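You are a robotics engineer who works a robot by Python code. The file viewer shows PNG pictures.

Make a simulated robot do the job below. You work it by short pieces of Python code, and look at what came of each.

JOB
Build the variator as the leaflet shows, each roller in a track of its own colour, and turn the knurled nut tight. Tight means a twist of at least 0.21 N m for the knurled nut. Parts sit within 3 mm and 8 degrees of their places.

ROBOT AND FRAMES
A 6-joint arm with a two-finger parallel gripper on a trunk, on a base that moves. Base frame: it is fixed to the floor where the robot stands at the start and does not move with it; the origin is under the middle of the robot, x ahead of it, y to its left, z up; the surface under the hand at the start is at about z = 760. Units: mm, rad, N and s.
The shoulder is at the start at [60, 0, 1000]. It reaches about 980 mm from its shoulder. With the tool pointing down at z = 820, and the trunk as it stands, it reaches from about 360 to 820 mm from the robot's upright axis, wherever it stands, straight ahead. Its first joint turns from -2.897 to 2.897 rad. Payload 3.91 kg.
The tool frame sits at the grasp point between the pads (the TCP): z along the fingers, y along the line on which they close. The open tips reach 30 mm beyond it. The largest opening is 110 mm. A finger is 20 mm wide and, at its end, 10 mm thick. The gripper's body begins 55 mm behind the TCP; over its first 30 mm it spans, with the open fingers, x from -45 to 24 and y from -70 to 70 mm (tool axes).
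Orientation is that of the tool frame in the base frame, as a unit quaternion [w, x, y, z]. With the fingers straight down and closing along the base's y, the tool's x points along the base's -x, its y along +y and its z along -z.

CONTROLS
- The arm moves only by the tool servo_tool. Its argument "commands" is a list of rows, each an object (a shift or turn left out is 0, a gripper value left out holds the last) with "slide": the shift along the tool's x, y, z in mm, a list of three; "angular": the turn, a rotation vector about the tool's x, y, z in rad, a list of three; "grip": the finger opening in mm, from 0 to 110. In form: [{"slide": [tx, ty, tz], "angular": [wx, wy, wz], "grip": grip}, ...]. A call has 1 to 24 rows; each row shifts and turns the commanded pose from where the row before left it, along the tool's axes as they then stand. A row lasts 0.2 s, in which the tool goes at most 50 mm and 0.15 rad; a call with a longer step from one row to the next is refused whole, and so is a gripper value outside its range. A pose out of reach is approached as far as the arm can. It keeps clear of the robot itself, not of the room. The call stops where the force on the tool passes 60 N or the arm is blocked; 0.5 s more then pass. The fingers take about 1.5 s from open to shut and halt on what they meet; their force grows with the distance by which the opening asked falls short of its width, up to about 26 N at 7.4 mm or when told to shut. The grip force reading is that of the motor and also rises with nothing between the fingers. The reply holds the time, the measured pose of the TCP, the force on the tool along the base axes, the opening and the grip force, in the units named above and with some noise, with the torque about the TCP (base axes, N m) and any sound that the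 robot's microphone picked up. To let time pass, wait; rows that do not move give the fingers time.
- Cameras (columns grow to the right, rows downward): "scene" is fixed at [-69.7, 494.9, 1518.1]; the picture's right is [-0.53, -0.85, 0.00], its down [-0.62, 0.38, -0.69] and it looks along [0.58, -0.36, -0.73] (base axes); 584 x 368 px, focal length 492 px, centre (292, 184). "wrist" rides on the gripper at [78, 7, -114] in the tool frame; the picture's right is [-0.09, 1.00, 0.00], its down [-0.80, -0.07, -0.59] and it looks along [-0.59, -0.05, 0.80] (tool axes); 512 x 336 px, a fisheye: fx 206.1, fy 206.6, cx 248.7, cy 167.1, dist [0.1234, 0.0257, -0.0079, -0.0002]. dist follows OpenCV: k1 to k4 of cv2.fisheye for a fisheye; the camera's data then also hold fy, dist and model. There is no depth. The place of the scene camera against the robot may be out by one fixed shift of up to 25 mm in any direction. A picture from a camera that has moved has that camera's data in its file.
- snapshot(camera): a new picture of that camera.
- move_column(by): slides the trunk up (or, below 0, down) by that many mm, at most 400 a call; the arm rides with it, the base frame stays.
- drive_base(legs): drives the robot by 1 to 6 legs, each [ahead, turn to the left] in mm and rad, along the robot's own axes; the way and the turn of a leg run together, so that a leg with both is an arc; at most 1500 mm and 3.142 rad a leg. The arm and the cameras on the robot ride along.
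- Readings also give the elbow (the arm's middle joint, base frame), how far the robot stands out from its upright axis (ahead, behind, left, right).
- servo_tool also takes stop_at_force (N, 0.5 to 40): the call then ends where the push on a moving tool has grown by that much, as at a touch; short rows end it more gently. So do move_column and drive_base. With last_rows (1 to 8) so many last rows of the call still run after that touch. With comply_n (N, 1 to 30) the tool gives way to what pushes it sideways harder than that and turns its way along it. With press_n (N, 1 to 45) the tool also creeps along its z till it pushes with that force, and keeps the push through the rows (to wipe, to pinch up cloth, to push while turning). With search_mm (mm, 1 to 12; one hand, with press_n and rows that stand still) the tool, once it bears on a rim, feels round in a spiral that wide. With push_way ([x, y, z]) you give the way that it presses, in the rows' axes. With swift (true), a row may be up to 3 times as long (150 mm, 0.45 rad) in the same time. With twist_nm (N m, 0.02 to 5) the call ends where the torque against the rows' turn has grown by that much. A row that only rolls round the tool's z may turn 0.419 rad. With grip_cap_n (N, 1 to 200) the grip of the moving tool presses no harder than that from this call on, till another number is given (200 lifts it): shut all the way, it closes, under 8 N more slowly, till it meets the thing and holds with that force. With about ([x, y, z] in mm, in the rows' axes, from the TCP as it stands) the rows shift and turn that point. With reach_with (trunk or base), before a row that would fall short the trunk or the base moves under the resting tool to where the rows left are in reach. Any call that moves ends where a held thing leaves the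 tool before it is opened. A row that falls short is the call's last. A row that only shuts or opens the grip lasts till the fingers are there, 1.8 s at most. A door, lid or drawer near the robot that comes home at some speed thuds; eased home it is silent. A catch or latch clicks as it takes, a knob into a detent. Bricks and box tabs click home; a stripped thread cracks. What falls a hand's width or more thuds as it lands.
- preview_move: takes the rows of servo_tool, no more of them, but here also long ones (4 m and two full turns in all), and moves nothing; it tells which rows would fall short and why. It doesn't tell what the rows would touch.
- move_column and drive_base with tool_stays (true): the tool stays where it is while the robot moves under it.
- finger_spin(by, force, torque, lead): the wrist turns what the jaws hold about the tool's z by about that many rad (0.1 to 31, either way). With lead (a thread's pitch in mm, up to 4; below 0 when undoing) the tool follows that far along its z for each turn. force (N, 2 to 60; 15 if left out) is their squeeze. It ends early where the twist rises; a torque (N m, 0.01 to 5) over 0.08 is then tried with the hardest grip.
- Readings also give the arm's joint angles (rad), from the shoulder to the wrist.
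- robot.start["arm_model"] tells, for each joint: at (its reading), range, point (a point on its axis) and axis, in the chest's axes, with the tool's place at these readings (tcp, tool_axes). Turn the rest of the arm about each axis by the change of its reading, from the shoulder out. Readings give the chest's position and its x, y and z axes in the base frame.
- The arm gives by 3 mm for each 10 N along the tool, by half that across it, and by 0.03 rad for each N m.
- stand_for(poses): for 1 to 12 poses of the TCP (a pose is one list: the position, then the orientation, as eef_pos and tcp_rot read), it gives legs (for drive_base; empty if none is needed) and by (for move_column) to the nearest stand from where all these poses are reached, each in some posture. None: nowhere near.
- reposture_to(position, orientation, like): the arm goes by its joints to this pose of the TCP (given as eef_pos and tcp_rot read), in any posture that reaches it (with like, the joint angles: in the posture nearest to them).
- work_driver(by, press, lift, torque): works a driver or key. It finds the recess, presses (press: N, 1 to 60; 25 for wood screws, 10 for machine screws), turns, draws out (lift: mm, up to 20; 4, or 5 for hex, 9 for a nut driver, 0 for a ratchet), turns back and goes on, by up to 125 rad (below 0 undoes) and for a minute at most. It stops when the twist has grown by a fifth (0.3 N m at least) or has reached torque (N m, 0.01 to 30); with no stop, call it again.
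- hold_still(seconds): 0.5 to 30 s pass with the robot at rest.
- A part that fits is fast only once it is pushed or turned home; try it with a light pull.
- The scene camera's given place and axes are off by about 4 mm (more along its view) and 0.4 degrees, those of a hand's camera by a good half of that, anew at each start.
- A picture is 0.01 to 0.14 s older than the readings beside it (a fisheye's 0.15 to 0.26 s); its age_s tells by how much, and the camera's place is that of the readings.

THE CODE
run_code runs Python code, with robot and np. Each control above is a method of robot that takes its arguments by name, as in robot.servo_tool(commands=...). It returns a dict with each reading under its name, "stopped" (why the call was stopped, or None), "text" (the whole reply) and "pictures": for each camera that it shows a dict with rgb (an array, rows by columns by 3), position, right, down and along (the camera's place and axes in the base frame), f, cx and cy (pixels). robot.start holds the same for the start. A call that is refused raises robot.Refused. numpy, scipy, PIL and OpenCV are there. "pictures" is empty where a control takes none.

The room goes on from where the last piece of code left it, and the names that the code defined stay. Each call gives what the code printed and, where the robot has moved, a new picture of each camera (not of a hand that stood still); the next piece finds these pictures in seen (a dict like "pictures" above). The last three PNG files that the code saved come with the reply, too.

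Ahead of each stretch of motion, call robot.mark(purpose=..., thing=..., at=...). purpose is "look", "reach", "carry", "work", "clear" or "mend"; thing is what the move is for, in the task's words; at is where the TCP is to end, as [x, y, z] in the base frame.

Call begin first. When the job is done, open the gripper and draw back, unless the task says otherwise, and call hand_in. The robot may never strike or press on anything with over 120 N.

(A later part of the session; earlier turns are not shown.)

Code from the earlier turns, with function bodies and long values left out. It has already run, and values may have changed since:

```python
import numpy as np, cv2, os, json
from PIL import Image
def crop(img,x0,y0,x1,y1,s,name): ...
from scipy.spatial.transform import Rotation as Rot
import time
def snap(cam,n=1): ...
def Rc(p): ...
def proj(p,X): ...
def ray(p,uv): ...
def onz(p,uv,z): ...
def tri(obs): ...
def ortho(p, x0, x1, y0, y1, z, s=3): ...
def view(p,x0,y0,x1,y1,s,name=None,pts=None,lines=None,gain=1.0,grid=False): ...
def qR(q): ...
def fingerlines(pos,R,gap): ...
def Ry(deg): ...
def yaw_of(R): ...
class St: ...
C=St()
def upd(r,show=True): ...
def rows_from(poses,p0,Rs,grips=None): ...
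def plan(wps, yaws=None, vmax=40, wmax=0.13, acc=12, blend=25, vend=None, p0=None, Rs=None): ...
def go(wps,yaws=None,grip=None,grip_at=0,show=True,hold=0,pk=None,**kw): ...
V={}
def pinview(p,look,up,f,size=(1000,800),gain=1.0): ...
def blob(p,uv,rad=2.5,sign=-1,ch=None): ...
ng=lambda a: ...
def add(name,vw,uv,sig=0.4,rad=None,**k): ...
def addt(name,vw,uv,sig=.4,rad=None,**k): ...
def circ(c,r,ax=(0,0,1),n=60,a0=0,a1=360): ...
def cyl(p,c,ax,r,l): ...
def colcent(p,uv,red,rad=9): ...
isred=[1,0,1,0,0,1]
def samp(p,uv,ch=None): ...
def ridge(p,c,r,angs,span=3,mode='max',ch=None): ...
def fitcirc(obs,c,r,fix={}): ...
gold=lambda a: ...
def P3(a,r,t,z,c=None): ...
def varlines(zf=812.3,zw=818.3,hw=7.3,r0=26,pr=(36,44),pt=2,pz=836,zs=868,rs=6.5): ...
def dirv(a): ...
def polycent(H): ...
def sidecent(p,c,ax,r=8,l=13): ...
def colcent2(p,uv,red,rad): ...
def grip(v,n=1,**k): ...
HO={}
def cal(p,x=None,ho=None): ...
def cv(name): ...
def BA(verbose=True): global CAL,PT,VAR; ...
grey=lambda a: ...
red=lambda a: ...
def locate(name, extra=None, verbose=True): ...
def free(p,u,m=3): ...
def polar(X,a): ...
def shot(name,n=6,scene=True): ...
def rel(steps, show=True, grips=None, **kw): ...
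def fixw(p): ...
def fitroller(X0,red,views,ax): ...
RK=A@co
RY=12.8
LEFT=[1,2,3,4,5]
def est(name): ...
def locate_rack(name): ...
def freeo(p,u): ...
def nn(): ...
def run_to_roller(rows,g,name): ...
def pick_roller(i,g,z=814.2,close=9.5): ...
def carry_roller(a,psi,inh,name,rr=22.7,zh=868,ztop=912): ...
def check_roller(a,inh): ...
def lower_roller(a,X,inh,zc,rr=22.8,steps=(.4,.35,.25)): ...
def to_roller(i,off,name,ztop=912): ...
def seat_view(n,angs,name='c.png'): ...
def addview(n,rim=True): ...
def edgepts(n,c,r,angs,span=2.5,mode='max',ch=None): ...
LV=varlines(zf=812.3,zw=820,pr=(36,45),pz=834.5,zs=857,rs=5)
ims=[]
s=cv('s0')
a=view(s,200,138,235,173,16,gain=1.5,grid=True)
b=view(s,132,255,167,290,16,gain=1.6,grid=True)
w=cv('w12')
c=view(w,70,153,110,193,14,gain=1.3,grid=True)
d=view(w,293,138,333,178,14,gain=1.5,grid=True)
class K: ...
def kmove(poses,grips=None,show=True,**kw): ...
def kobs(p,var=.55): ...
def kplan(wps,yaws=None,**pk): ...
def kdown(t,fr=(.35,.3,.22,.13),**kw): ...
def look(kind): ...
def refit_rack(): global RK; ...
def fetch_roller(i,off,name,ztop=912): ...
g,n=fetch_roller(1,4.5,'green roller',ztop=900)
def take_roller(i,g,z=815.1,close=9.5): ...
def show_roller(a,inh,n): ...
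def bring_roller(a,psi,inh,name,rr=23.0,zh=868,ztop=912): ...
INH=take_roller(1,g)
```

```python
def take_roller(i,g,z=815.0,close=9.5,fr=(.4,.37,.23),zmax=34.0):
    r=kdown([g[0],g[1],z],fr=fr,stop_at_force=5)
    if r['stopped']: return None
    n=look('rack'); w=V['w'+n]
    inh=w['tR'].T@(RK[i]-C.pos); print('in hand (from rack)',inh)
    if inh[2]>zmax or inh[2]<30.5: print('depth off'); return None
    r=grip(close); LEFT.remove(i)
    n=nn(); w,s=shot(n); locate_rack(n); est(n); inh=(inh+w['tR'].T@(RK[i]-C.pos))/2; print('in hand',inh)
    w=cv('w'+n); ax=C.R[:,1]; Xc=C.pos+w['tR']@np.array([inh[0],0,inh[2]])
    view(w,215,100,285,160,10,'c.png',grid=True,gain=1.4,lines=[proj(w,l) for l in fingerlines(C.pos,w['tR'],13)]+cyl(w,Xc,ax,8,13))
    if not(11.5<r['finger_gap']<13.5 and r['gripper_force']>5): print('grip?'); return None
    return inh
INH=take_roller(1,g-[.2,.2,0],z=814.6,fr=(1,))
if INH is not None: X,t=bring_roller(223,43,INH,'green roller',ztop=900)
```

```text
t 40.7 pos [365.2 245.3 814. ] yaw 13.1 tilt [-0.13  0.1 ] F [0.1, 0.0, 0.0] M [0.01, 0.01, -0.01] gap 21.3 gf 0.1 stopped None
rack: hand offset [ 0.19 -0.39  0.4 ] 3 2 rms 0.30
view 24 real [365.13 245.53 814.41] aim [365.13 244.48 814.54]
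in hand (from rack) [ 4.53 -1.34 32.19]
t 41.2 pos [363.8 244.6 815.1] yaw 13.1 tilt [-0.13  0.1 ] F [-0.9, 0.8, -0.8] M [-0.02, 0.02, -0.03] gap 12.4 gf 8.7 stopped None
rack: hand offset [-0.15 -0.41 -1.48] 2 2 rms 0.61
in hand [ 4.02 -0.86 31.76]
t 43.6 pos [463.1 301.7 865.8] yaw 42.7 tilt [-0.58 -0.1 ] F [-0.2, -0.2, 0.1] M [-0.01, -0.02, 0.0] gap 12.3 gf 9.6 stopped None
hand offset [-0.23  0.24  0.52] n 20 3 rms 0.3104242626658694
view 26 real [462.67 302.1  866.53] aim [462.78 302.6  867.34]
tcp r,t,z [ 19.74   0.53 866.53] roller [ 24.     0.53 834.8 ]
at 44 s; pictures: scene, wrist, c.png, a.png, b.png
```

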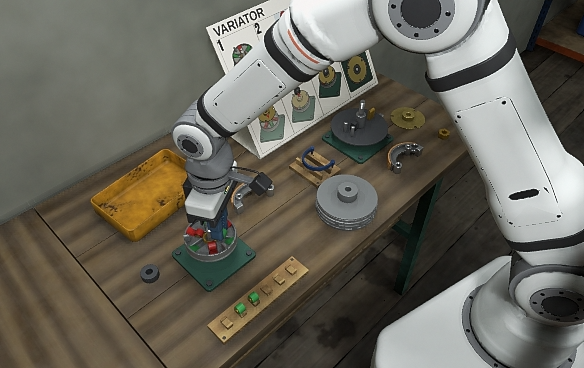

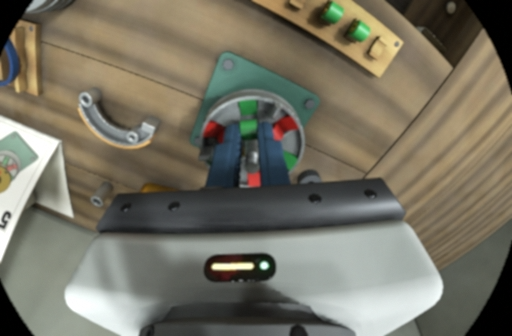

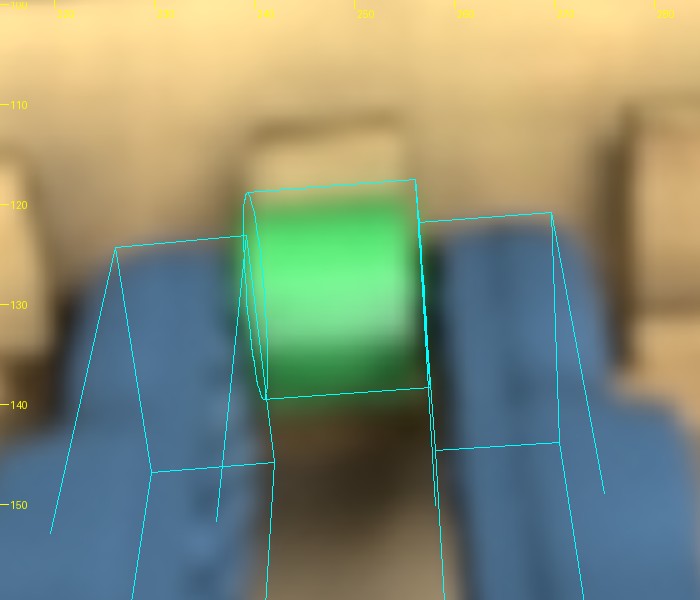

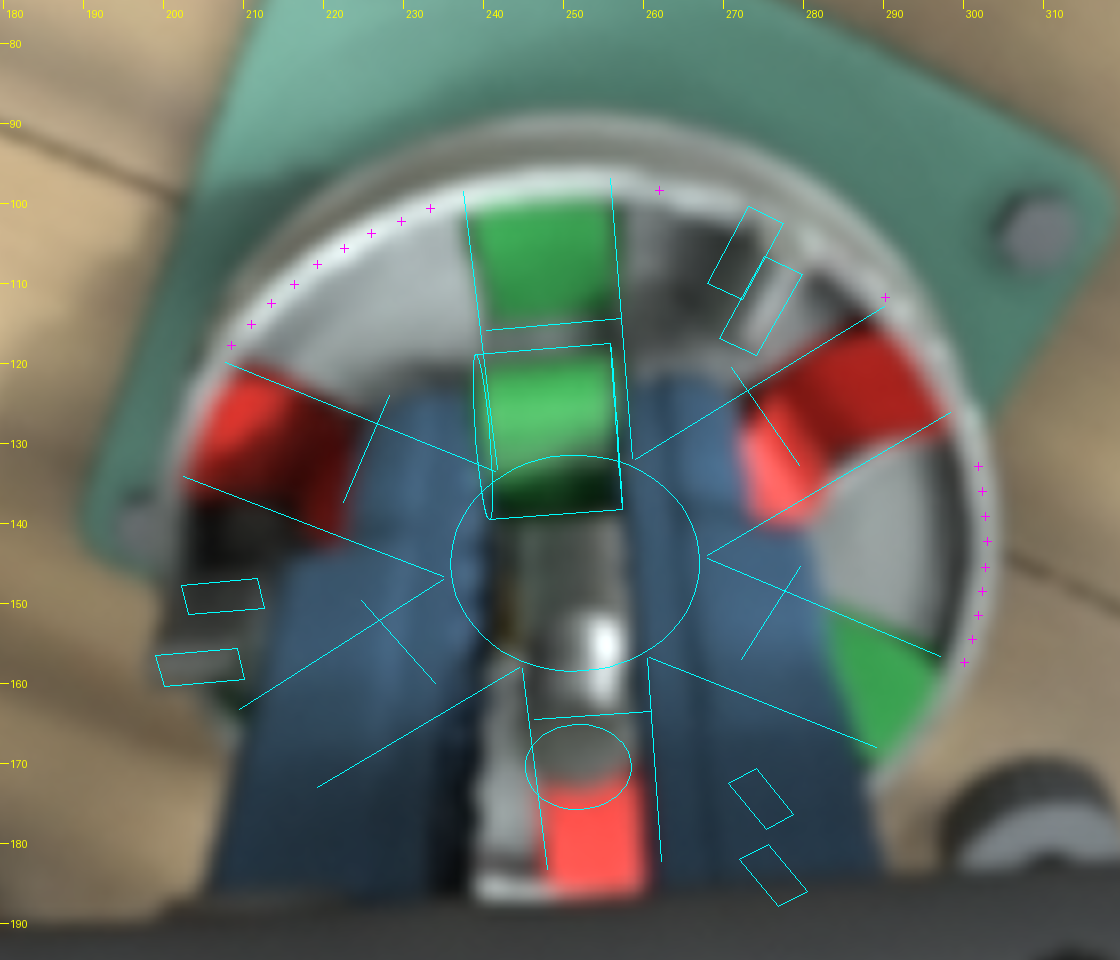

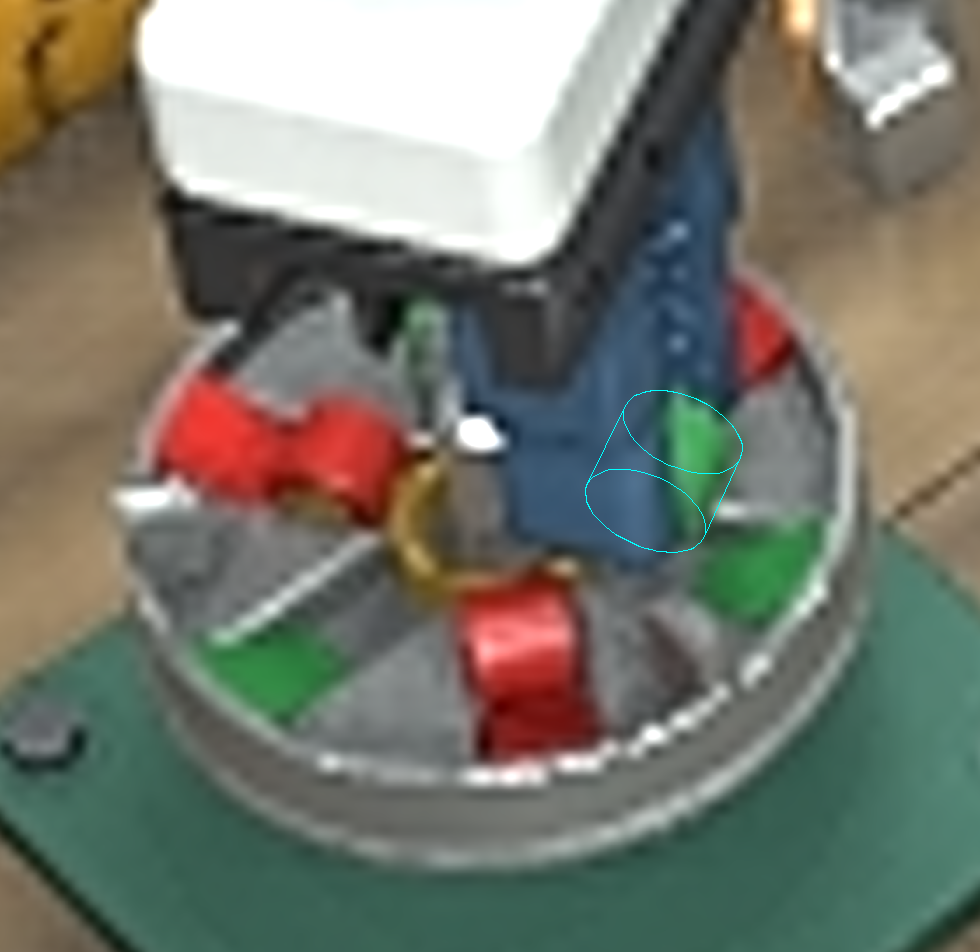

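```python
def set_green(a,inh,rt=18.9,z=859.6,fr=(.35,.35,.3)):
    r=kdown(P3(a,rt,0,z),fr=fr,stop_at_force=3.5)
    n=look('var'); X=show_roller(a,inh,n); return X
def release(name,gap=16.5):
    robot.mark(purpose='clear',thing=name,at=K.P.tolist())
    r=grip(gap,2); n=nn(); w,s=shot(n); view(w,180,75,320,195,8,'c.png',grid=True,gain=1.5); return n
X=set_green(223,INH); pl=polar(X,223)
if abs(pl[1])<.8 and pl[2]<829.5 and 22<pl[0]<25: release('green roller')
```

```text
t 44.6 pos [462.7 301.4 859.8] yaw 42.7 tilt [-0.58 -0.1 ] F [0.6, 0.2, -0.2] M [0.0, 0.02, -0.01] gap 12.3 gf 9.2 stopped None
hand offset [-0.23  0.29  0.26] n 20 3 rms 0.28893864174480854
view 27 real [462.52 302.33 859.88] aim [462.79 302.81 859.7 ]
tcp r,t,z [ 19.7    0.26 859.88] roller [ 23.94   0.26 828.15]
t 45.4 pos [462.5 303.1 860.5] yaw 42.7 tilt [-0.17  0.43] F [-0.2, 0.4, -0.1] M [-0.01, 0.01, 0.0] gap 16.4 gf 0.1 stopped None
at 45 s; pictures: scene, wrist, a.png, b.png, c.png
```

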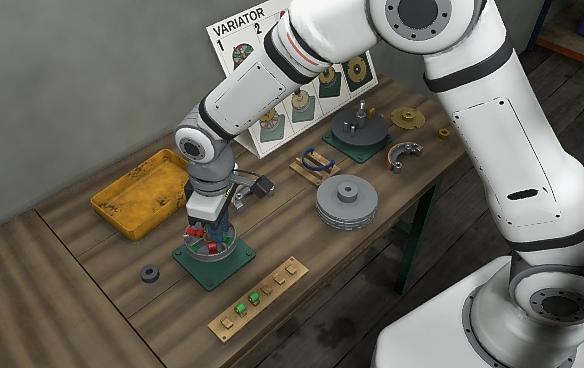

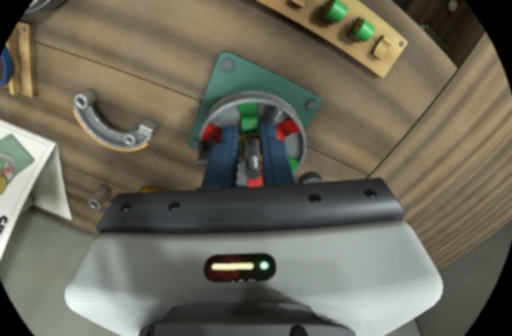

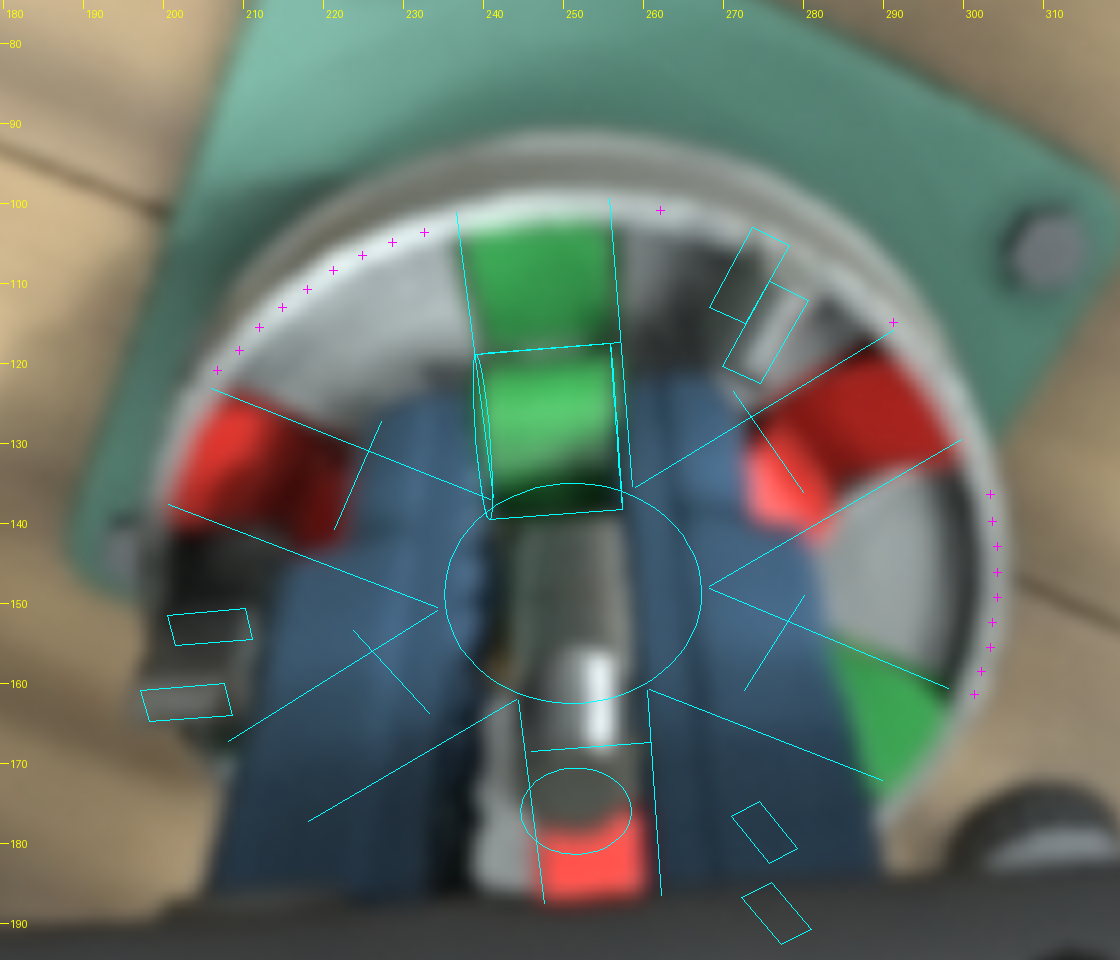

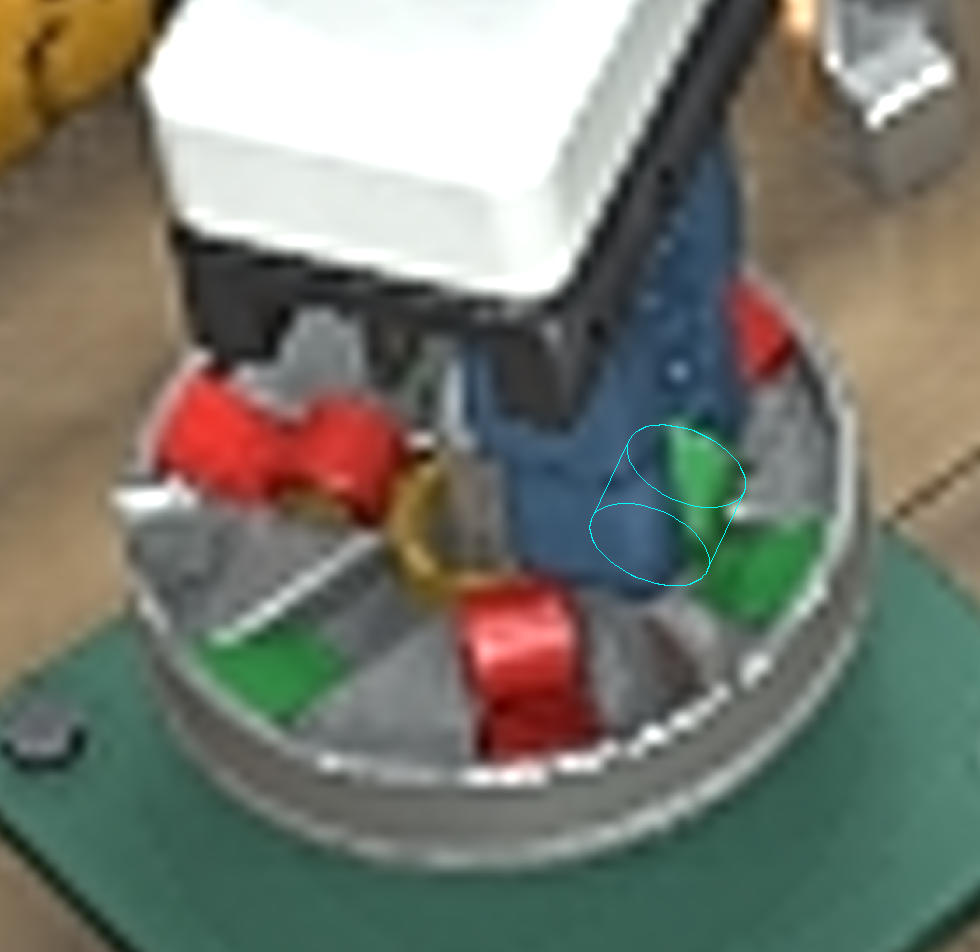

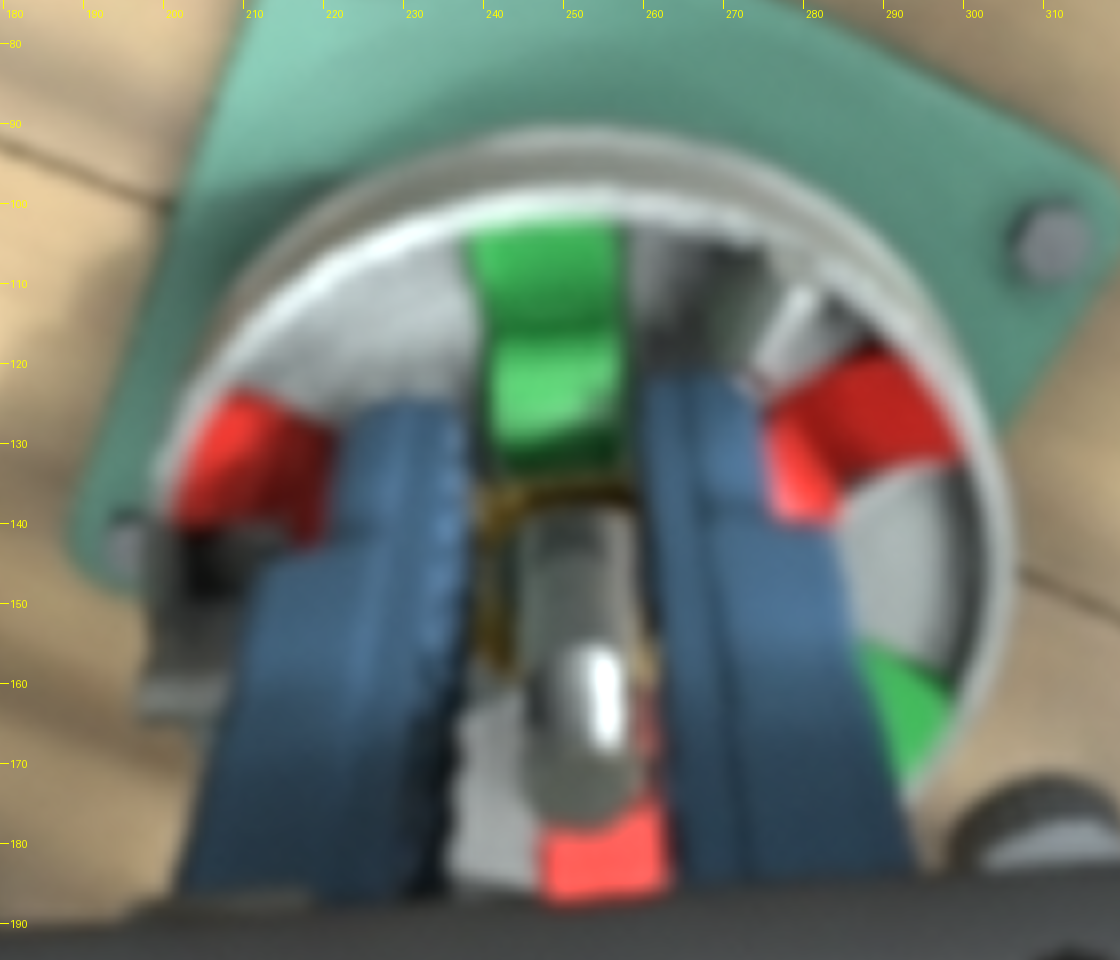

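```python
g,n=fetch_roller(3,-4.5,'green roller',ztop=900)
INH=take_roller(3,g,z=814.6)
if INH is not None: X,t=bring_roller(-17,-17,INH,'green roller',ztop=914)
```

```text
t 47.8 pos [345.5 299.2 824.7] yaw 13.0 tilt [-0.37  0.19] F [-0.4, 0.6, 0.2] M [-0.03, 0.03, 0.0] gap 21.3 gf 0.0 stopped None
rack: hand offset [-0.5   0.47  0.76] 1 2 rms 0.62
view 29 real [345.53 300.43 825.34] aim [344.36 300.52 825.7 ]
want [343.38 300.6  782.23]
t 48.8 pos [343.8 299.6 814.8] yaw 13.0 tilt [-0.38  0.3 ] F [0.1, 0.9, 0.5] M [-0.01, -0.02, 0.04] gap 21.3 gf 0.0 stopped None
rack: hand offset [0.   0.35 0.66] 1 2 rms 0.50
view 30 real [344.11 299.9  815.48] aim [343.63 300.36 814.9 ]
in hand (from rack) [-4.14  0.62 33.23]
t 49.6 pos [343.8 299.7 814.6] yaw 13.0 tilt [-0.38  0.3 ] F [0.0, 0.1, -0.3] M [0.0, 0.02, -0.02] gap 12.3 gf 9.5 stopped None
rack: hand offset [-0.15 -0.1  -0.15] 0 2 rms 0.18
in hand [-4.25  0.77 32.72]
t 52.4 pos [494.4 310.7 867.8] yaw -16.9 tilt [-0.21  0.15] F [-0.3, 0.8, 0.5] M [0.0, 0.02, 0.02] gap 12.3 gf 9.0 stopped None
hand offset [ 0.02 -0.4  -0.02] n 23 4 rms 0.3285616602089243
view 32 real [494.38 310.23 867.89] aim [494.52 310.34 867.94]
tcp r,t,z [ 18.53  -0.32 867.89] roller [ 22.64  -0.4  835.15]
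at 52 s; pictures: scene, wrist, c.png, a.png, b.png
```

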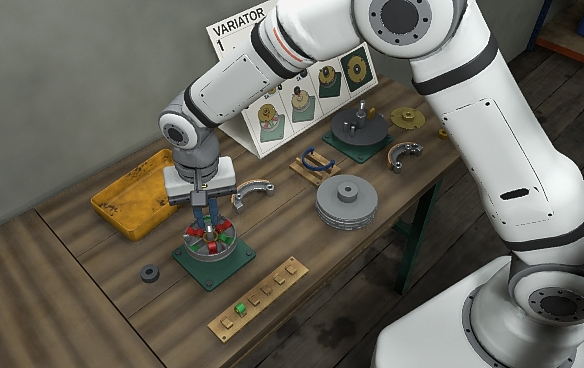

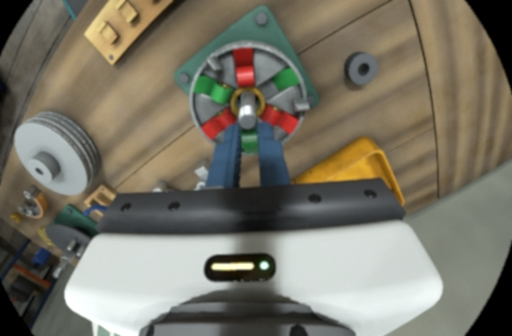

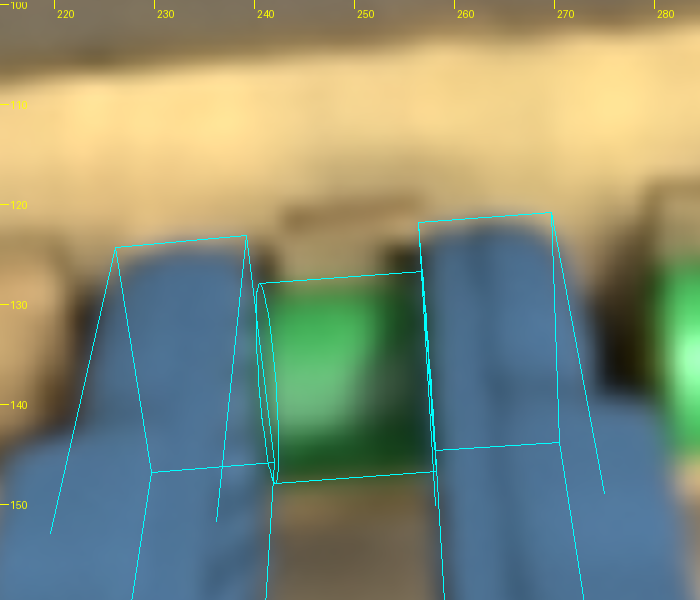

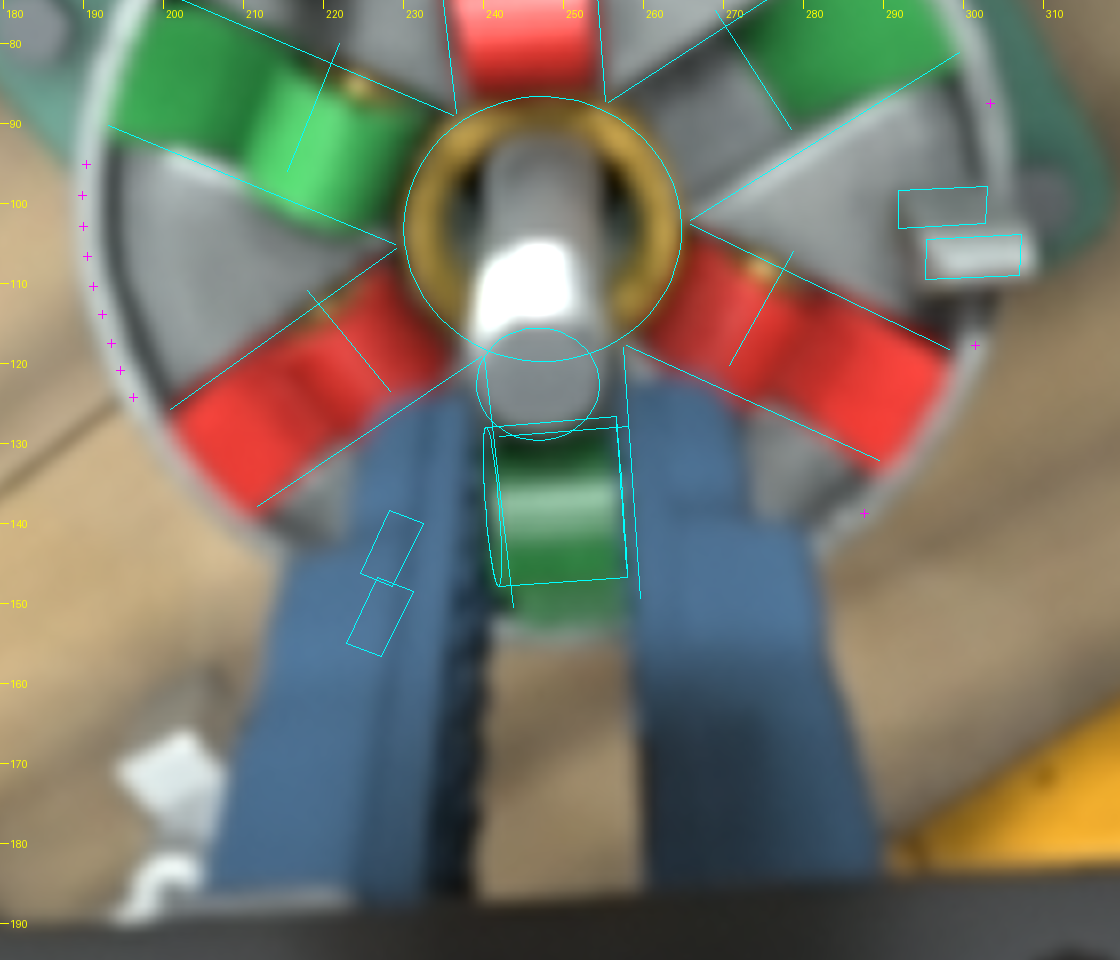

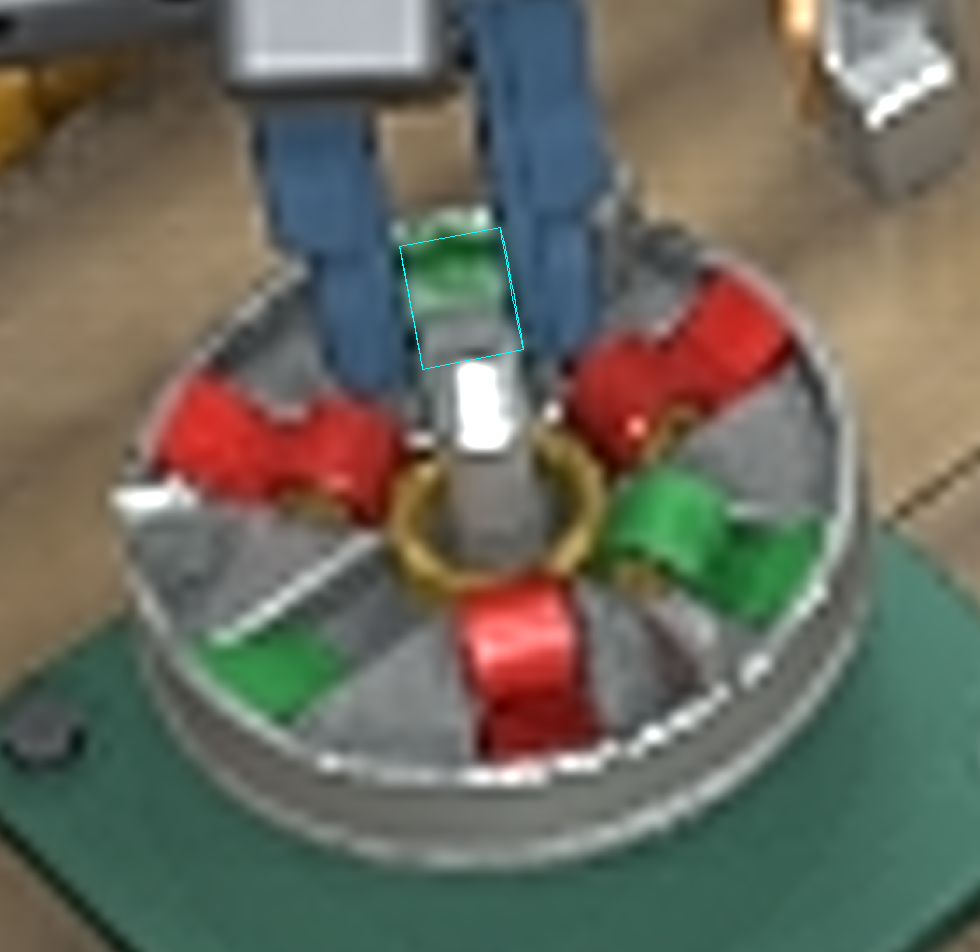

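```python
def release(name,gap=16.5):
    robot.mark(purpose='clear',thing=name,at=K.P.tolist())
    r=grip(gap); time.sleep(.3); n=nn(); w,s=shot(n); view(w,180,75,320,195,8,'c.png',grid=True,gain=1.5); return n
X=set_green(-17,INH,z=859.4); pl=polar(X,-17)
if abs(pl[1])<.85 and pl[2]<829.5 and 21.5<pl[0]<25: release('green roller')
```

```text
t 53.5 pos [493.5 309.3 857.6] yaw -16.9 tilt [-0.21  0.15] F [-0.5, 0.4, -0.1] M [0.02, 0.01, 0.02] gap 12.3 gf 9.5 stopped None
hand offset [0.02 1.12 0.4 ] n 23 4 rms 0.5249933903718221
view 33 real [493.89 310.14 858.57] aim [494.48 310.32 859.09]
tcp r,t,z [ 18.09  -0.54 858.57] roller [ 22.18  -0.64 825.83]
t 54.1 pos [493.3 309.5 859.4] yaw -16.9 tilt [-0.21  0.15] F [0.5, 1.3, 0.2] M [0.0, 0.0, -0.04] gap 16.4 gf 0.0 stopped None
at 54 s; pictures: scene, wrist, a.png, b.png, c.png
```

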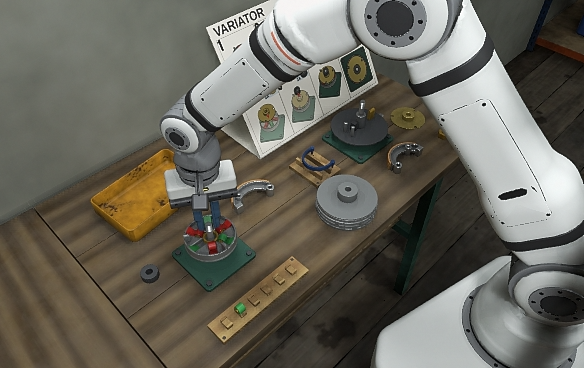

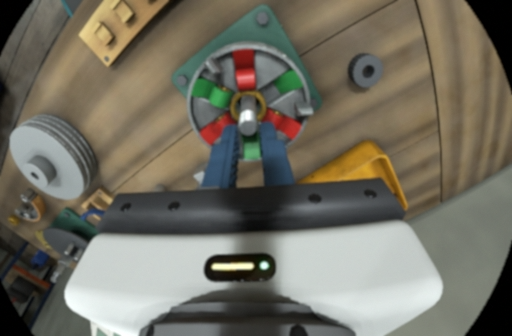

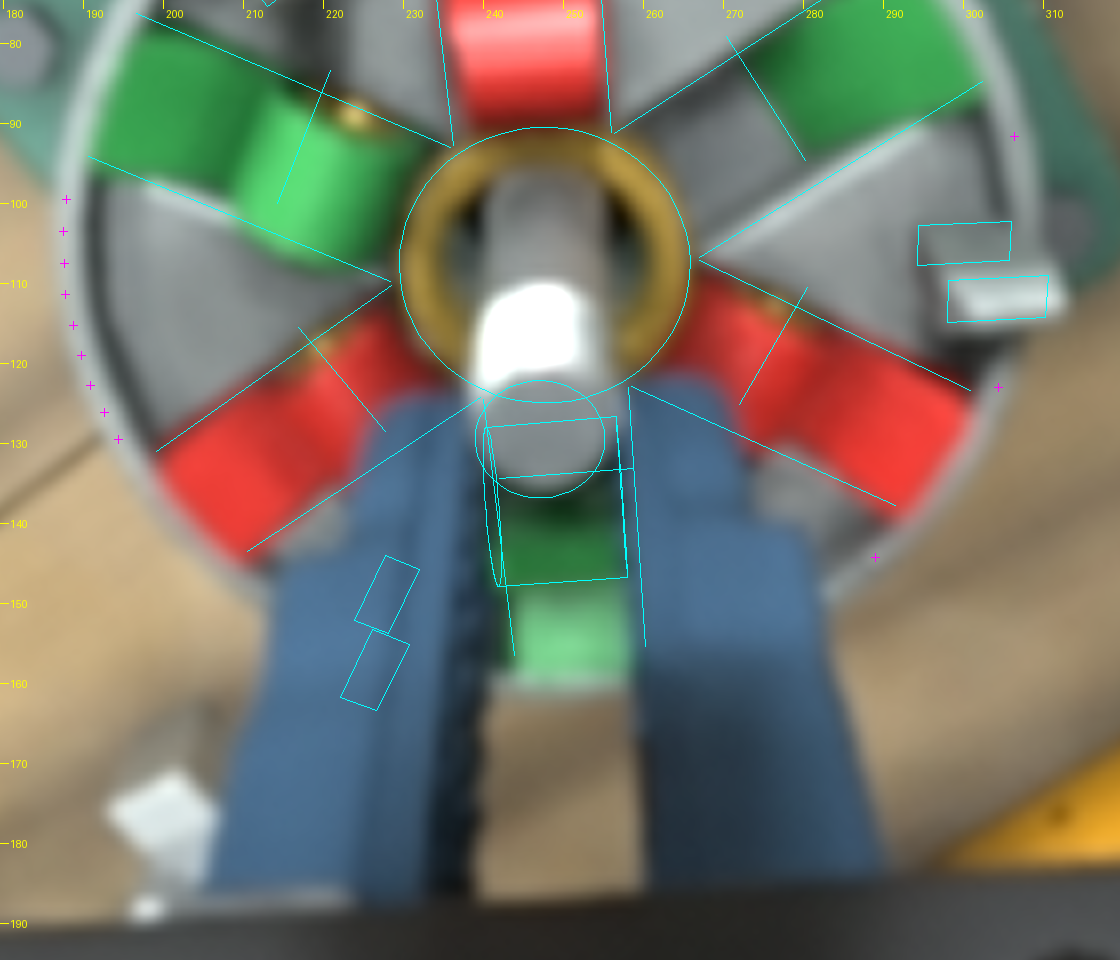

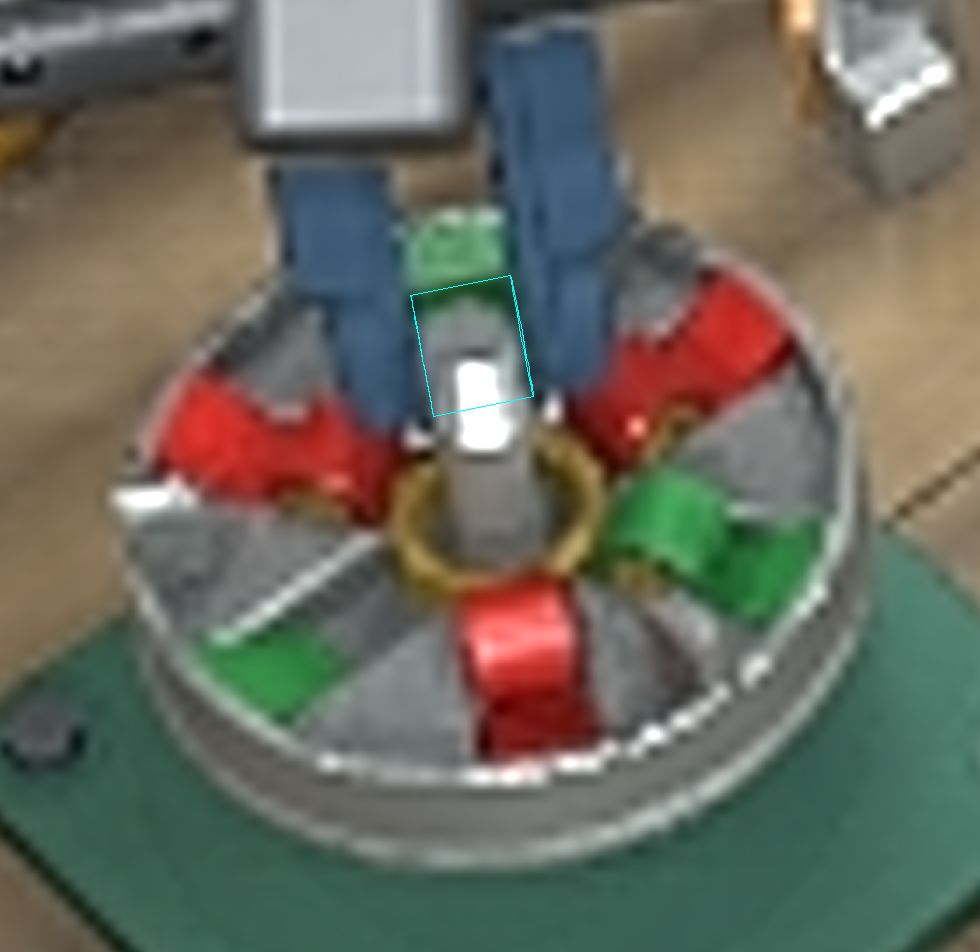

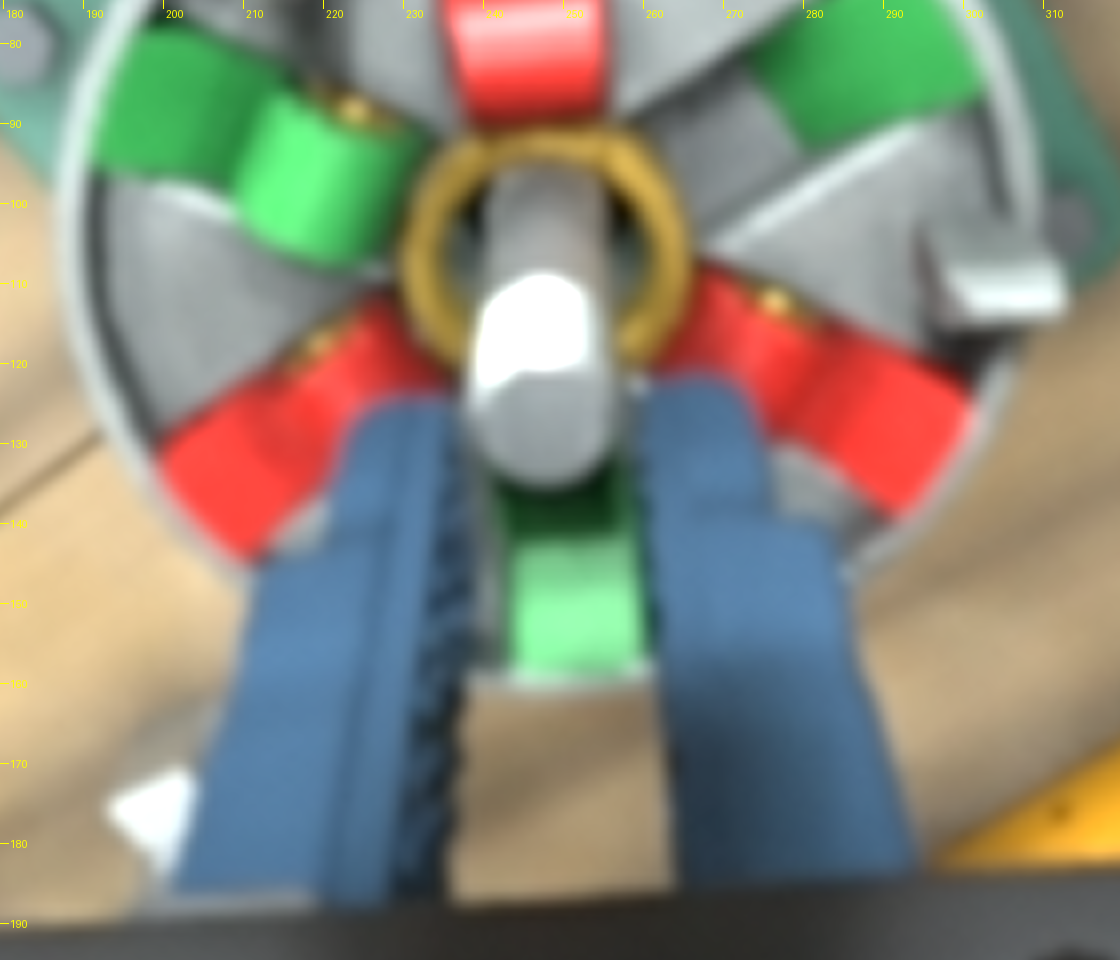

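```python
K.E=np.zeros(2)
def KR():
    a=np.radians(K.E); return Rot.from_rotvec([a[1],-a[0],0]).as_matrix()@Ry(K.yaw)
K.E=np.array([-.28,.18]); print(np.degrees(KR()[:2,2]))
def kplan(wps,yaws=None,**pk):
    if yaws is None: yaws=[K.yaw]*len(wps)
    y0=yaw_of(KR()); sh=360*round((y0-K.yaw)/360)
    return plan(wps,[None if y is None else y+sh for y in yaws],p0=K.P.copy(),Rs=KR(),**pk)
def kmove(poses,grips=None,show=True,**kw):
    rows=rows_from(poses,K.P,KR(),grips)
    L=np.linalg.norm(poses[-1][0]-K.P); y=K.yaw
    for q,Q in poses: y+=(yaw_of(Q)-y+180)%360-180
    nch=int(np.ceil(len(rows)/24)); sz=int(np.ceil(len(rows)/nch))
    for i in range(0,len(rows),sz):
        r=upd(robot.servo_tool(commands=rows[i:i+sz],**kw),show)
        if r['stopped']: break
    K.E=np.degrees(poses[-1][1][:2,2])
    if r['stopped']:
        print(r['text']); K.P=np.r_[poses[-1][0][:2] if np.linalg.norm(poses[-1][0][:2]-C.pos[:2])<3 else C.pos[:2],C.pos[2]]; K.v=1.; K.yaw=y+(yaw_of(C.R)-y+180)%360-180
    else:
        K.P=poses[-1][0].copy(); K.v+=(L*.004)**2+.03; K.yaw=y+.3*((yaw_of(C.R)-y+180)%360-180)
        if L>50: K.E=K.E+.25*(np.degrees(C.R[:2,2])-K.E)
    return r
def kdown(t,fr=(.35,.3,.22,.13),**kw):
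    d=np.array(t,float)-K.P; ps=[(K.P+np.r_[d[:2],d[2]*f],KR()) for f in np.cumsum(fr)]
    return kmove(ps,**kw)
g,n=fetch_roller(4,4.5,'green roller',ztop=914)
INH=take_roller(4,g,z=814.6)
if INH is not None: X,t=bring_roller(103,-77,INH,'green roller',ztop=908)
```

```text
[-0.28  0.18]
t 56.8 pos [344.8 332.1 825.2] yaw 12.4 tilt [ 0.13 -0.1 ] F [0.8, -0.7, 0.2] M [0.0, -0.02, 0.03] gap 21.4 gf 0.1 stopped None
rack: hand offset [ 0.7  -0.69  0.05] 1 2 rms 0.56
view 35 real [345.36 332.13 825.3 ] aim [345.46 331.97 825.63]
want [345.58 331.79 782.23]
t 57.8 pos [344.9 330.3 815.4] yaw 12.4 tilt [ 0.13 -0.1 ] F [1.0, 0.7, -0.5] M [0.01, -0.03, -0.01] gap 21.4 gf 0.1 stopped None
rack: hand offset [0.35 0.64 0.03] 1 2 rms 0.42
view 36 real [345.36 331.61 815.14] aim [345.5  331.73 814.8 ]
in hand (from rack) [ 4.27  0.22 32.91]
t 58.6 pos [345.  330.4 815.1] yaw 12.4 tilt [ 0.13 -0.1 ] F [0.7, -0.3, -0.1] M [0.03, -0.01, 0.01] gap 12.3 gf 9.5 stopped None
rack: hand offset [ 0.18  0.74 -0.46] 0 2 rms 0.53
in hand [ 4.26  0.12 32.51]
t 62.4 pos [472.8 333.5 865.8] yaw -76.8 tilt [-0.05 -0.25] F [-0.7, 0.2, 0.1] M [-0.02, -0.02, 0.02] gap 12.3 gf 9.6 stopped None
hand offset [-0.07  0.79  1.74] n 22 3 rms 0.5664335688480001
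view 38 real [472.91 334.34 868.5 ] aim [472.72 334.27 868.24]
tcp r,t,z [ 18.78  -0.39 868.5 ] roller [ 22.97  -0.15 835.97]
at 62 s; pictures: scene, wrist, c.png, a.png, b.png
```

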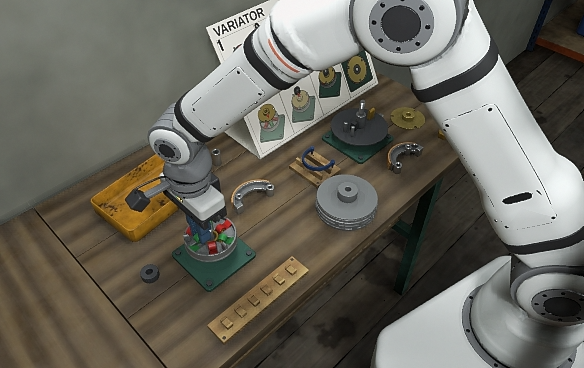

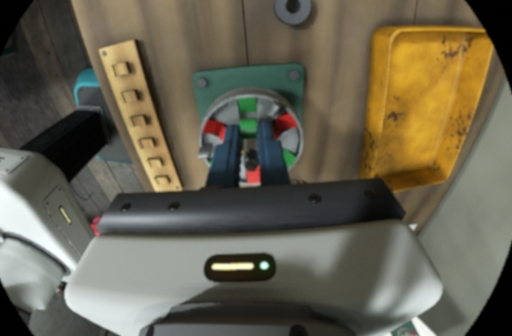

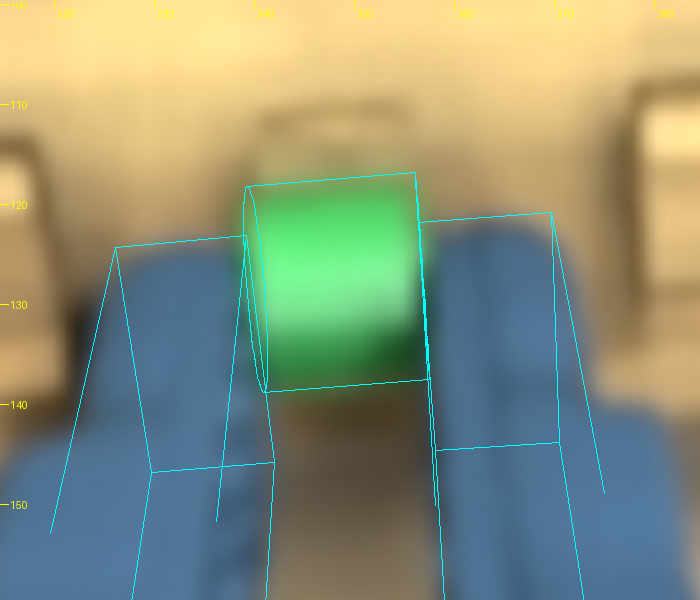

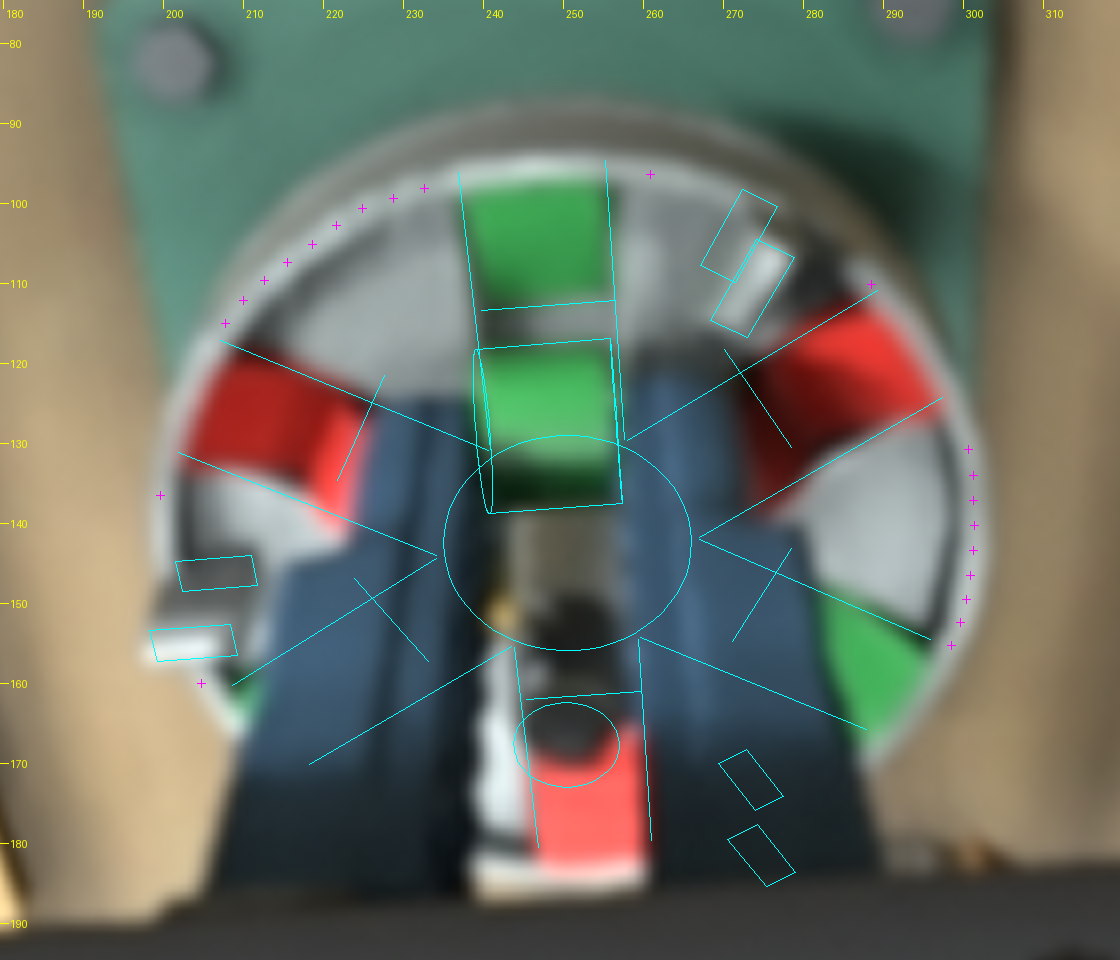

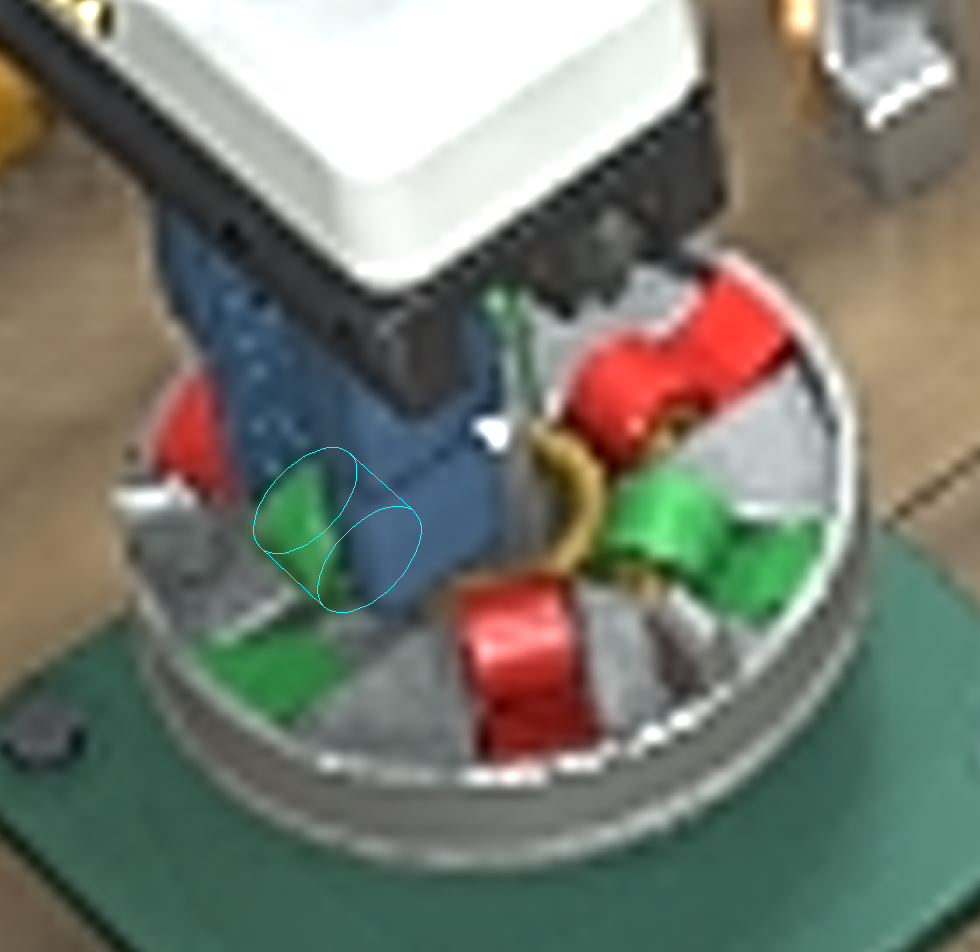

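```python
X=set_green(103,INH,z=859.7); pl=polar(X,103)
if abs(pl[1])<.85 and pl[2]<829.5 and 21.5<pl[0]<25: release('green roller')
```

```text
t 63.5 pos [472.4 333.4 860.4] yaw -76.8 tilt [-0.05 -0.25] F [-0.7, 0.1, -0.4] M [0.02, -0.01, 0.0] gap 12.3 gf 10.0 stopped None
hand offset [-0.12  1.47 -0.98] n 21 3 rms 0.5721276995763174
view 39 real [471.98 334.72 859.27] aim [472.31 334.49 859.55]
tcp r,t,z [ 19.36   0.43 859.27] roller [ 23.49   0.67 826.74]
t 64.2 pos [472.  334.1 858.5] yaw -76.8 tilt [-0.05 -0.25] F [-0.1, -0.3, -0.6] M [-0.05, -0.01, 0.01] gap 16.1 gf 0.1 stopped None
at 64 s; pictures: scene, wrist, a.png, b.png, c.png
```

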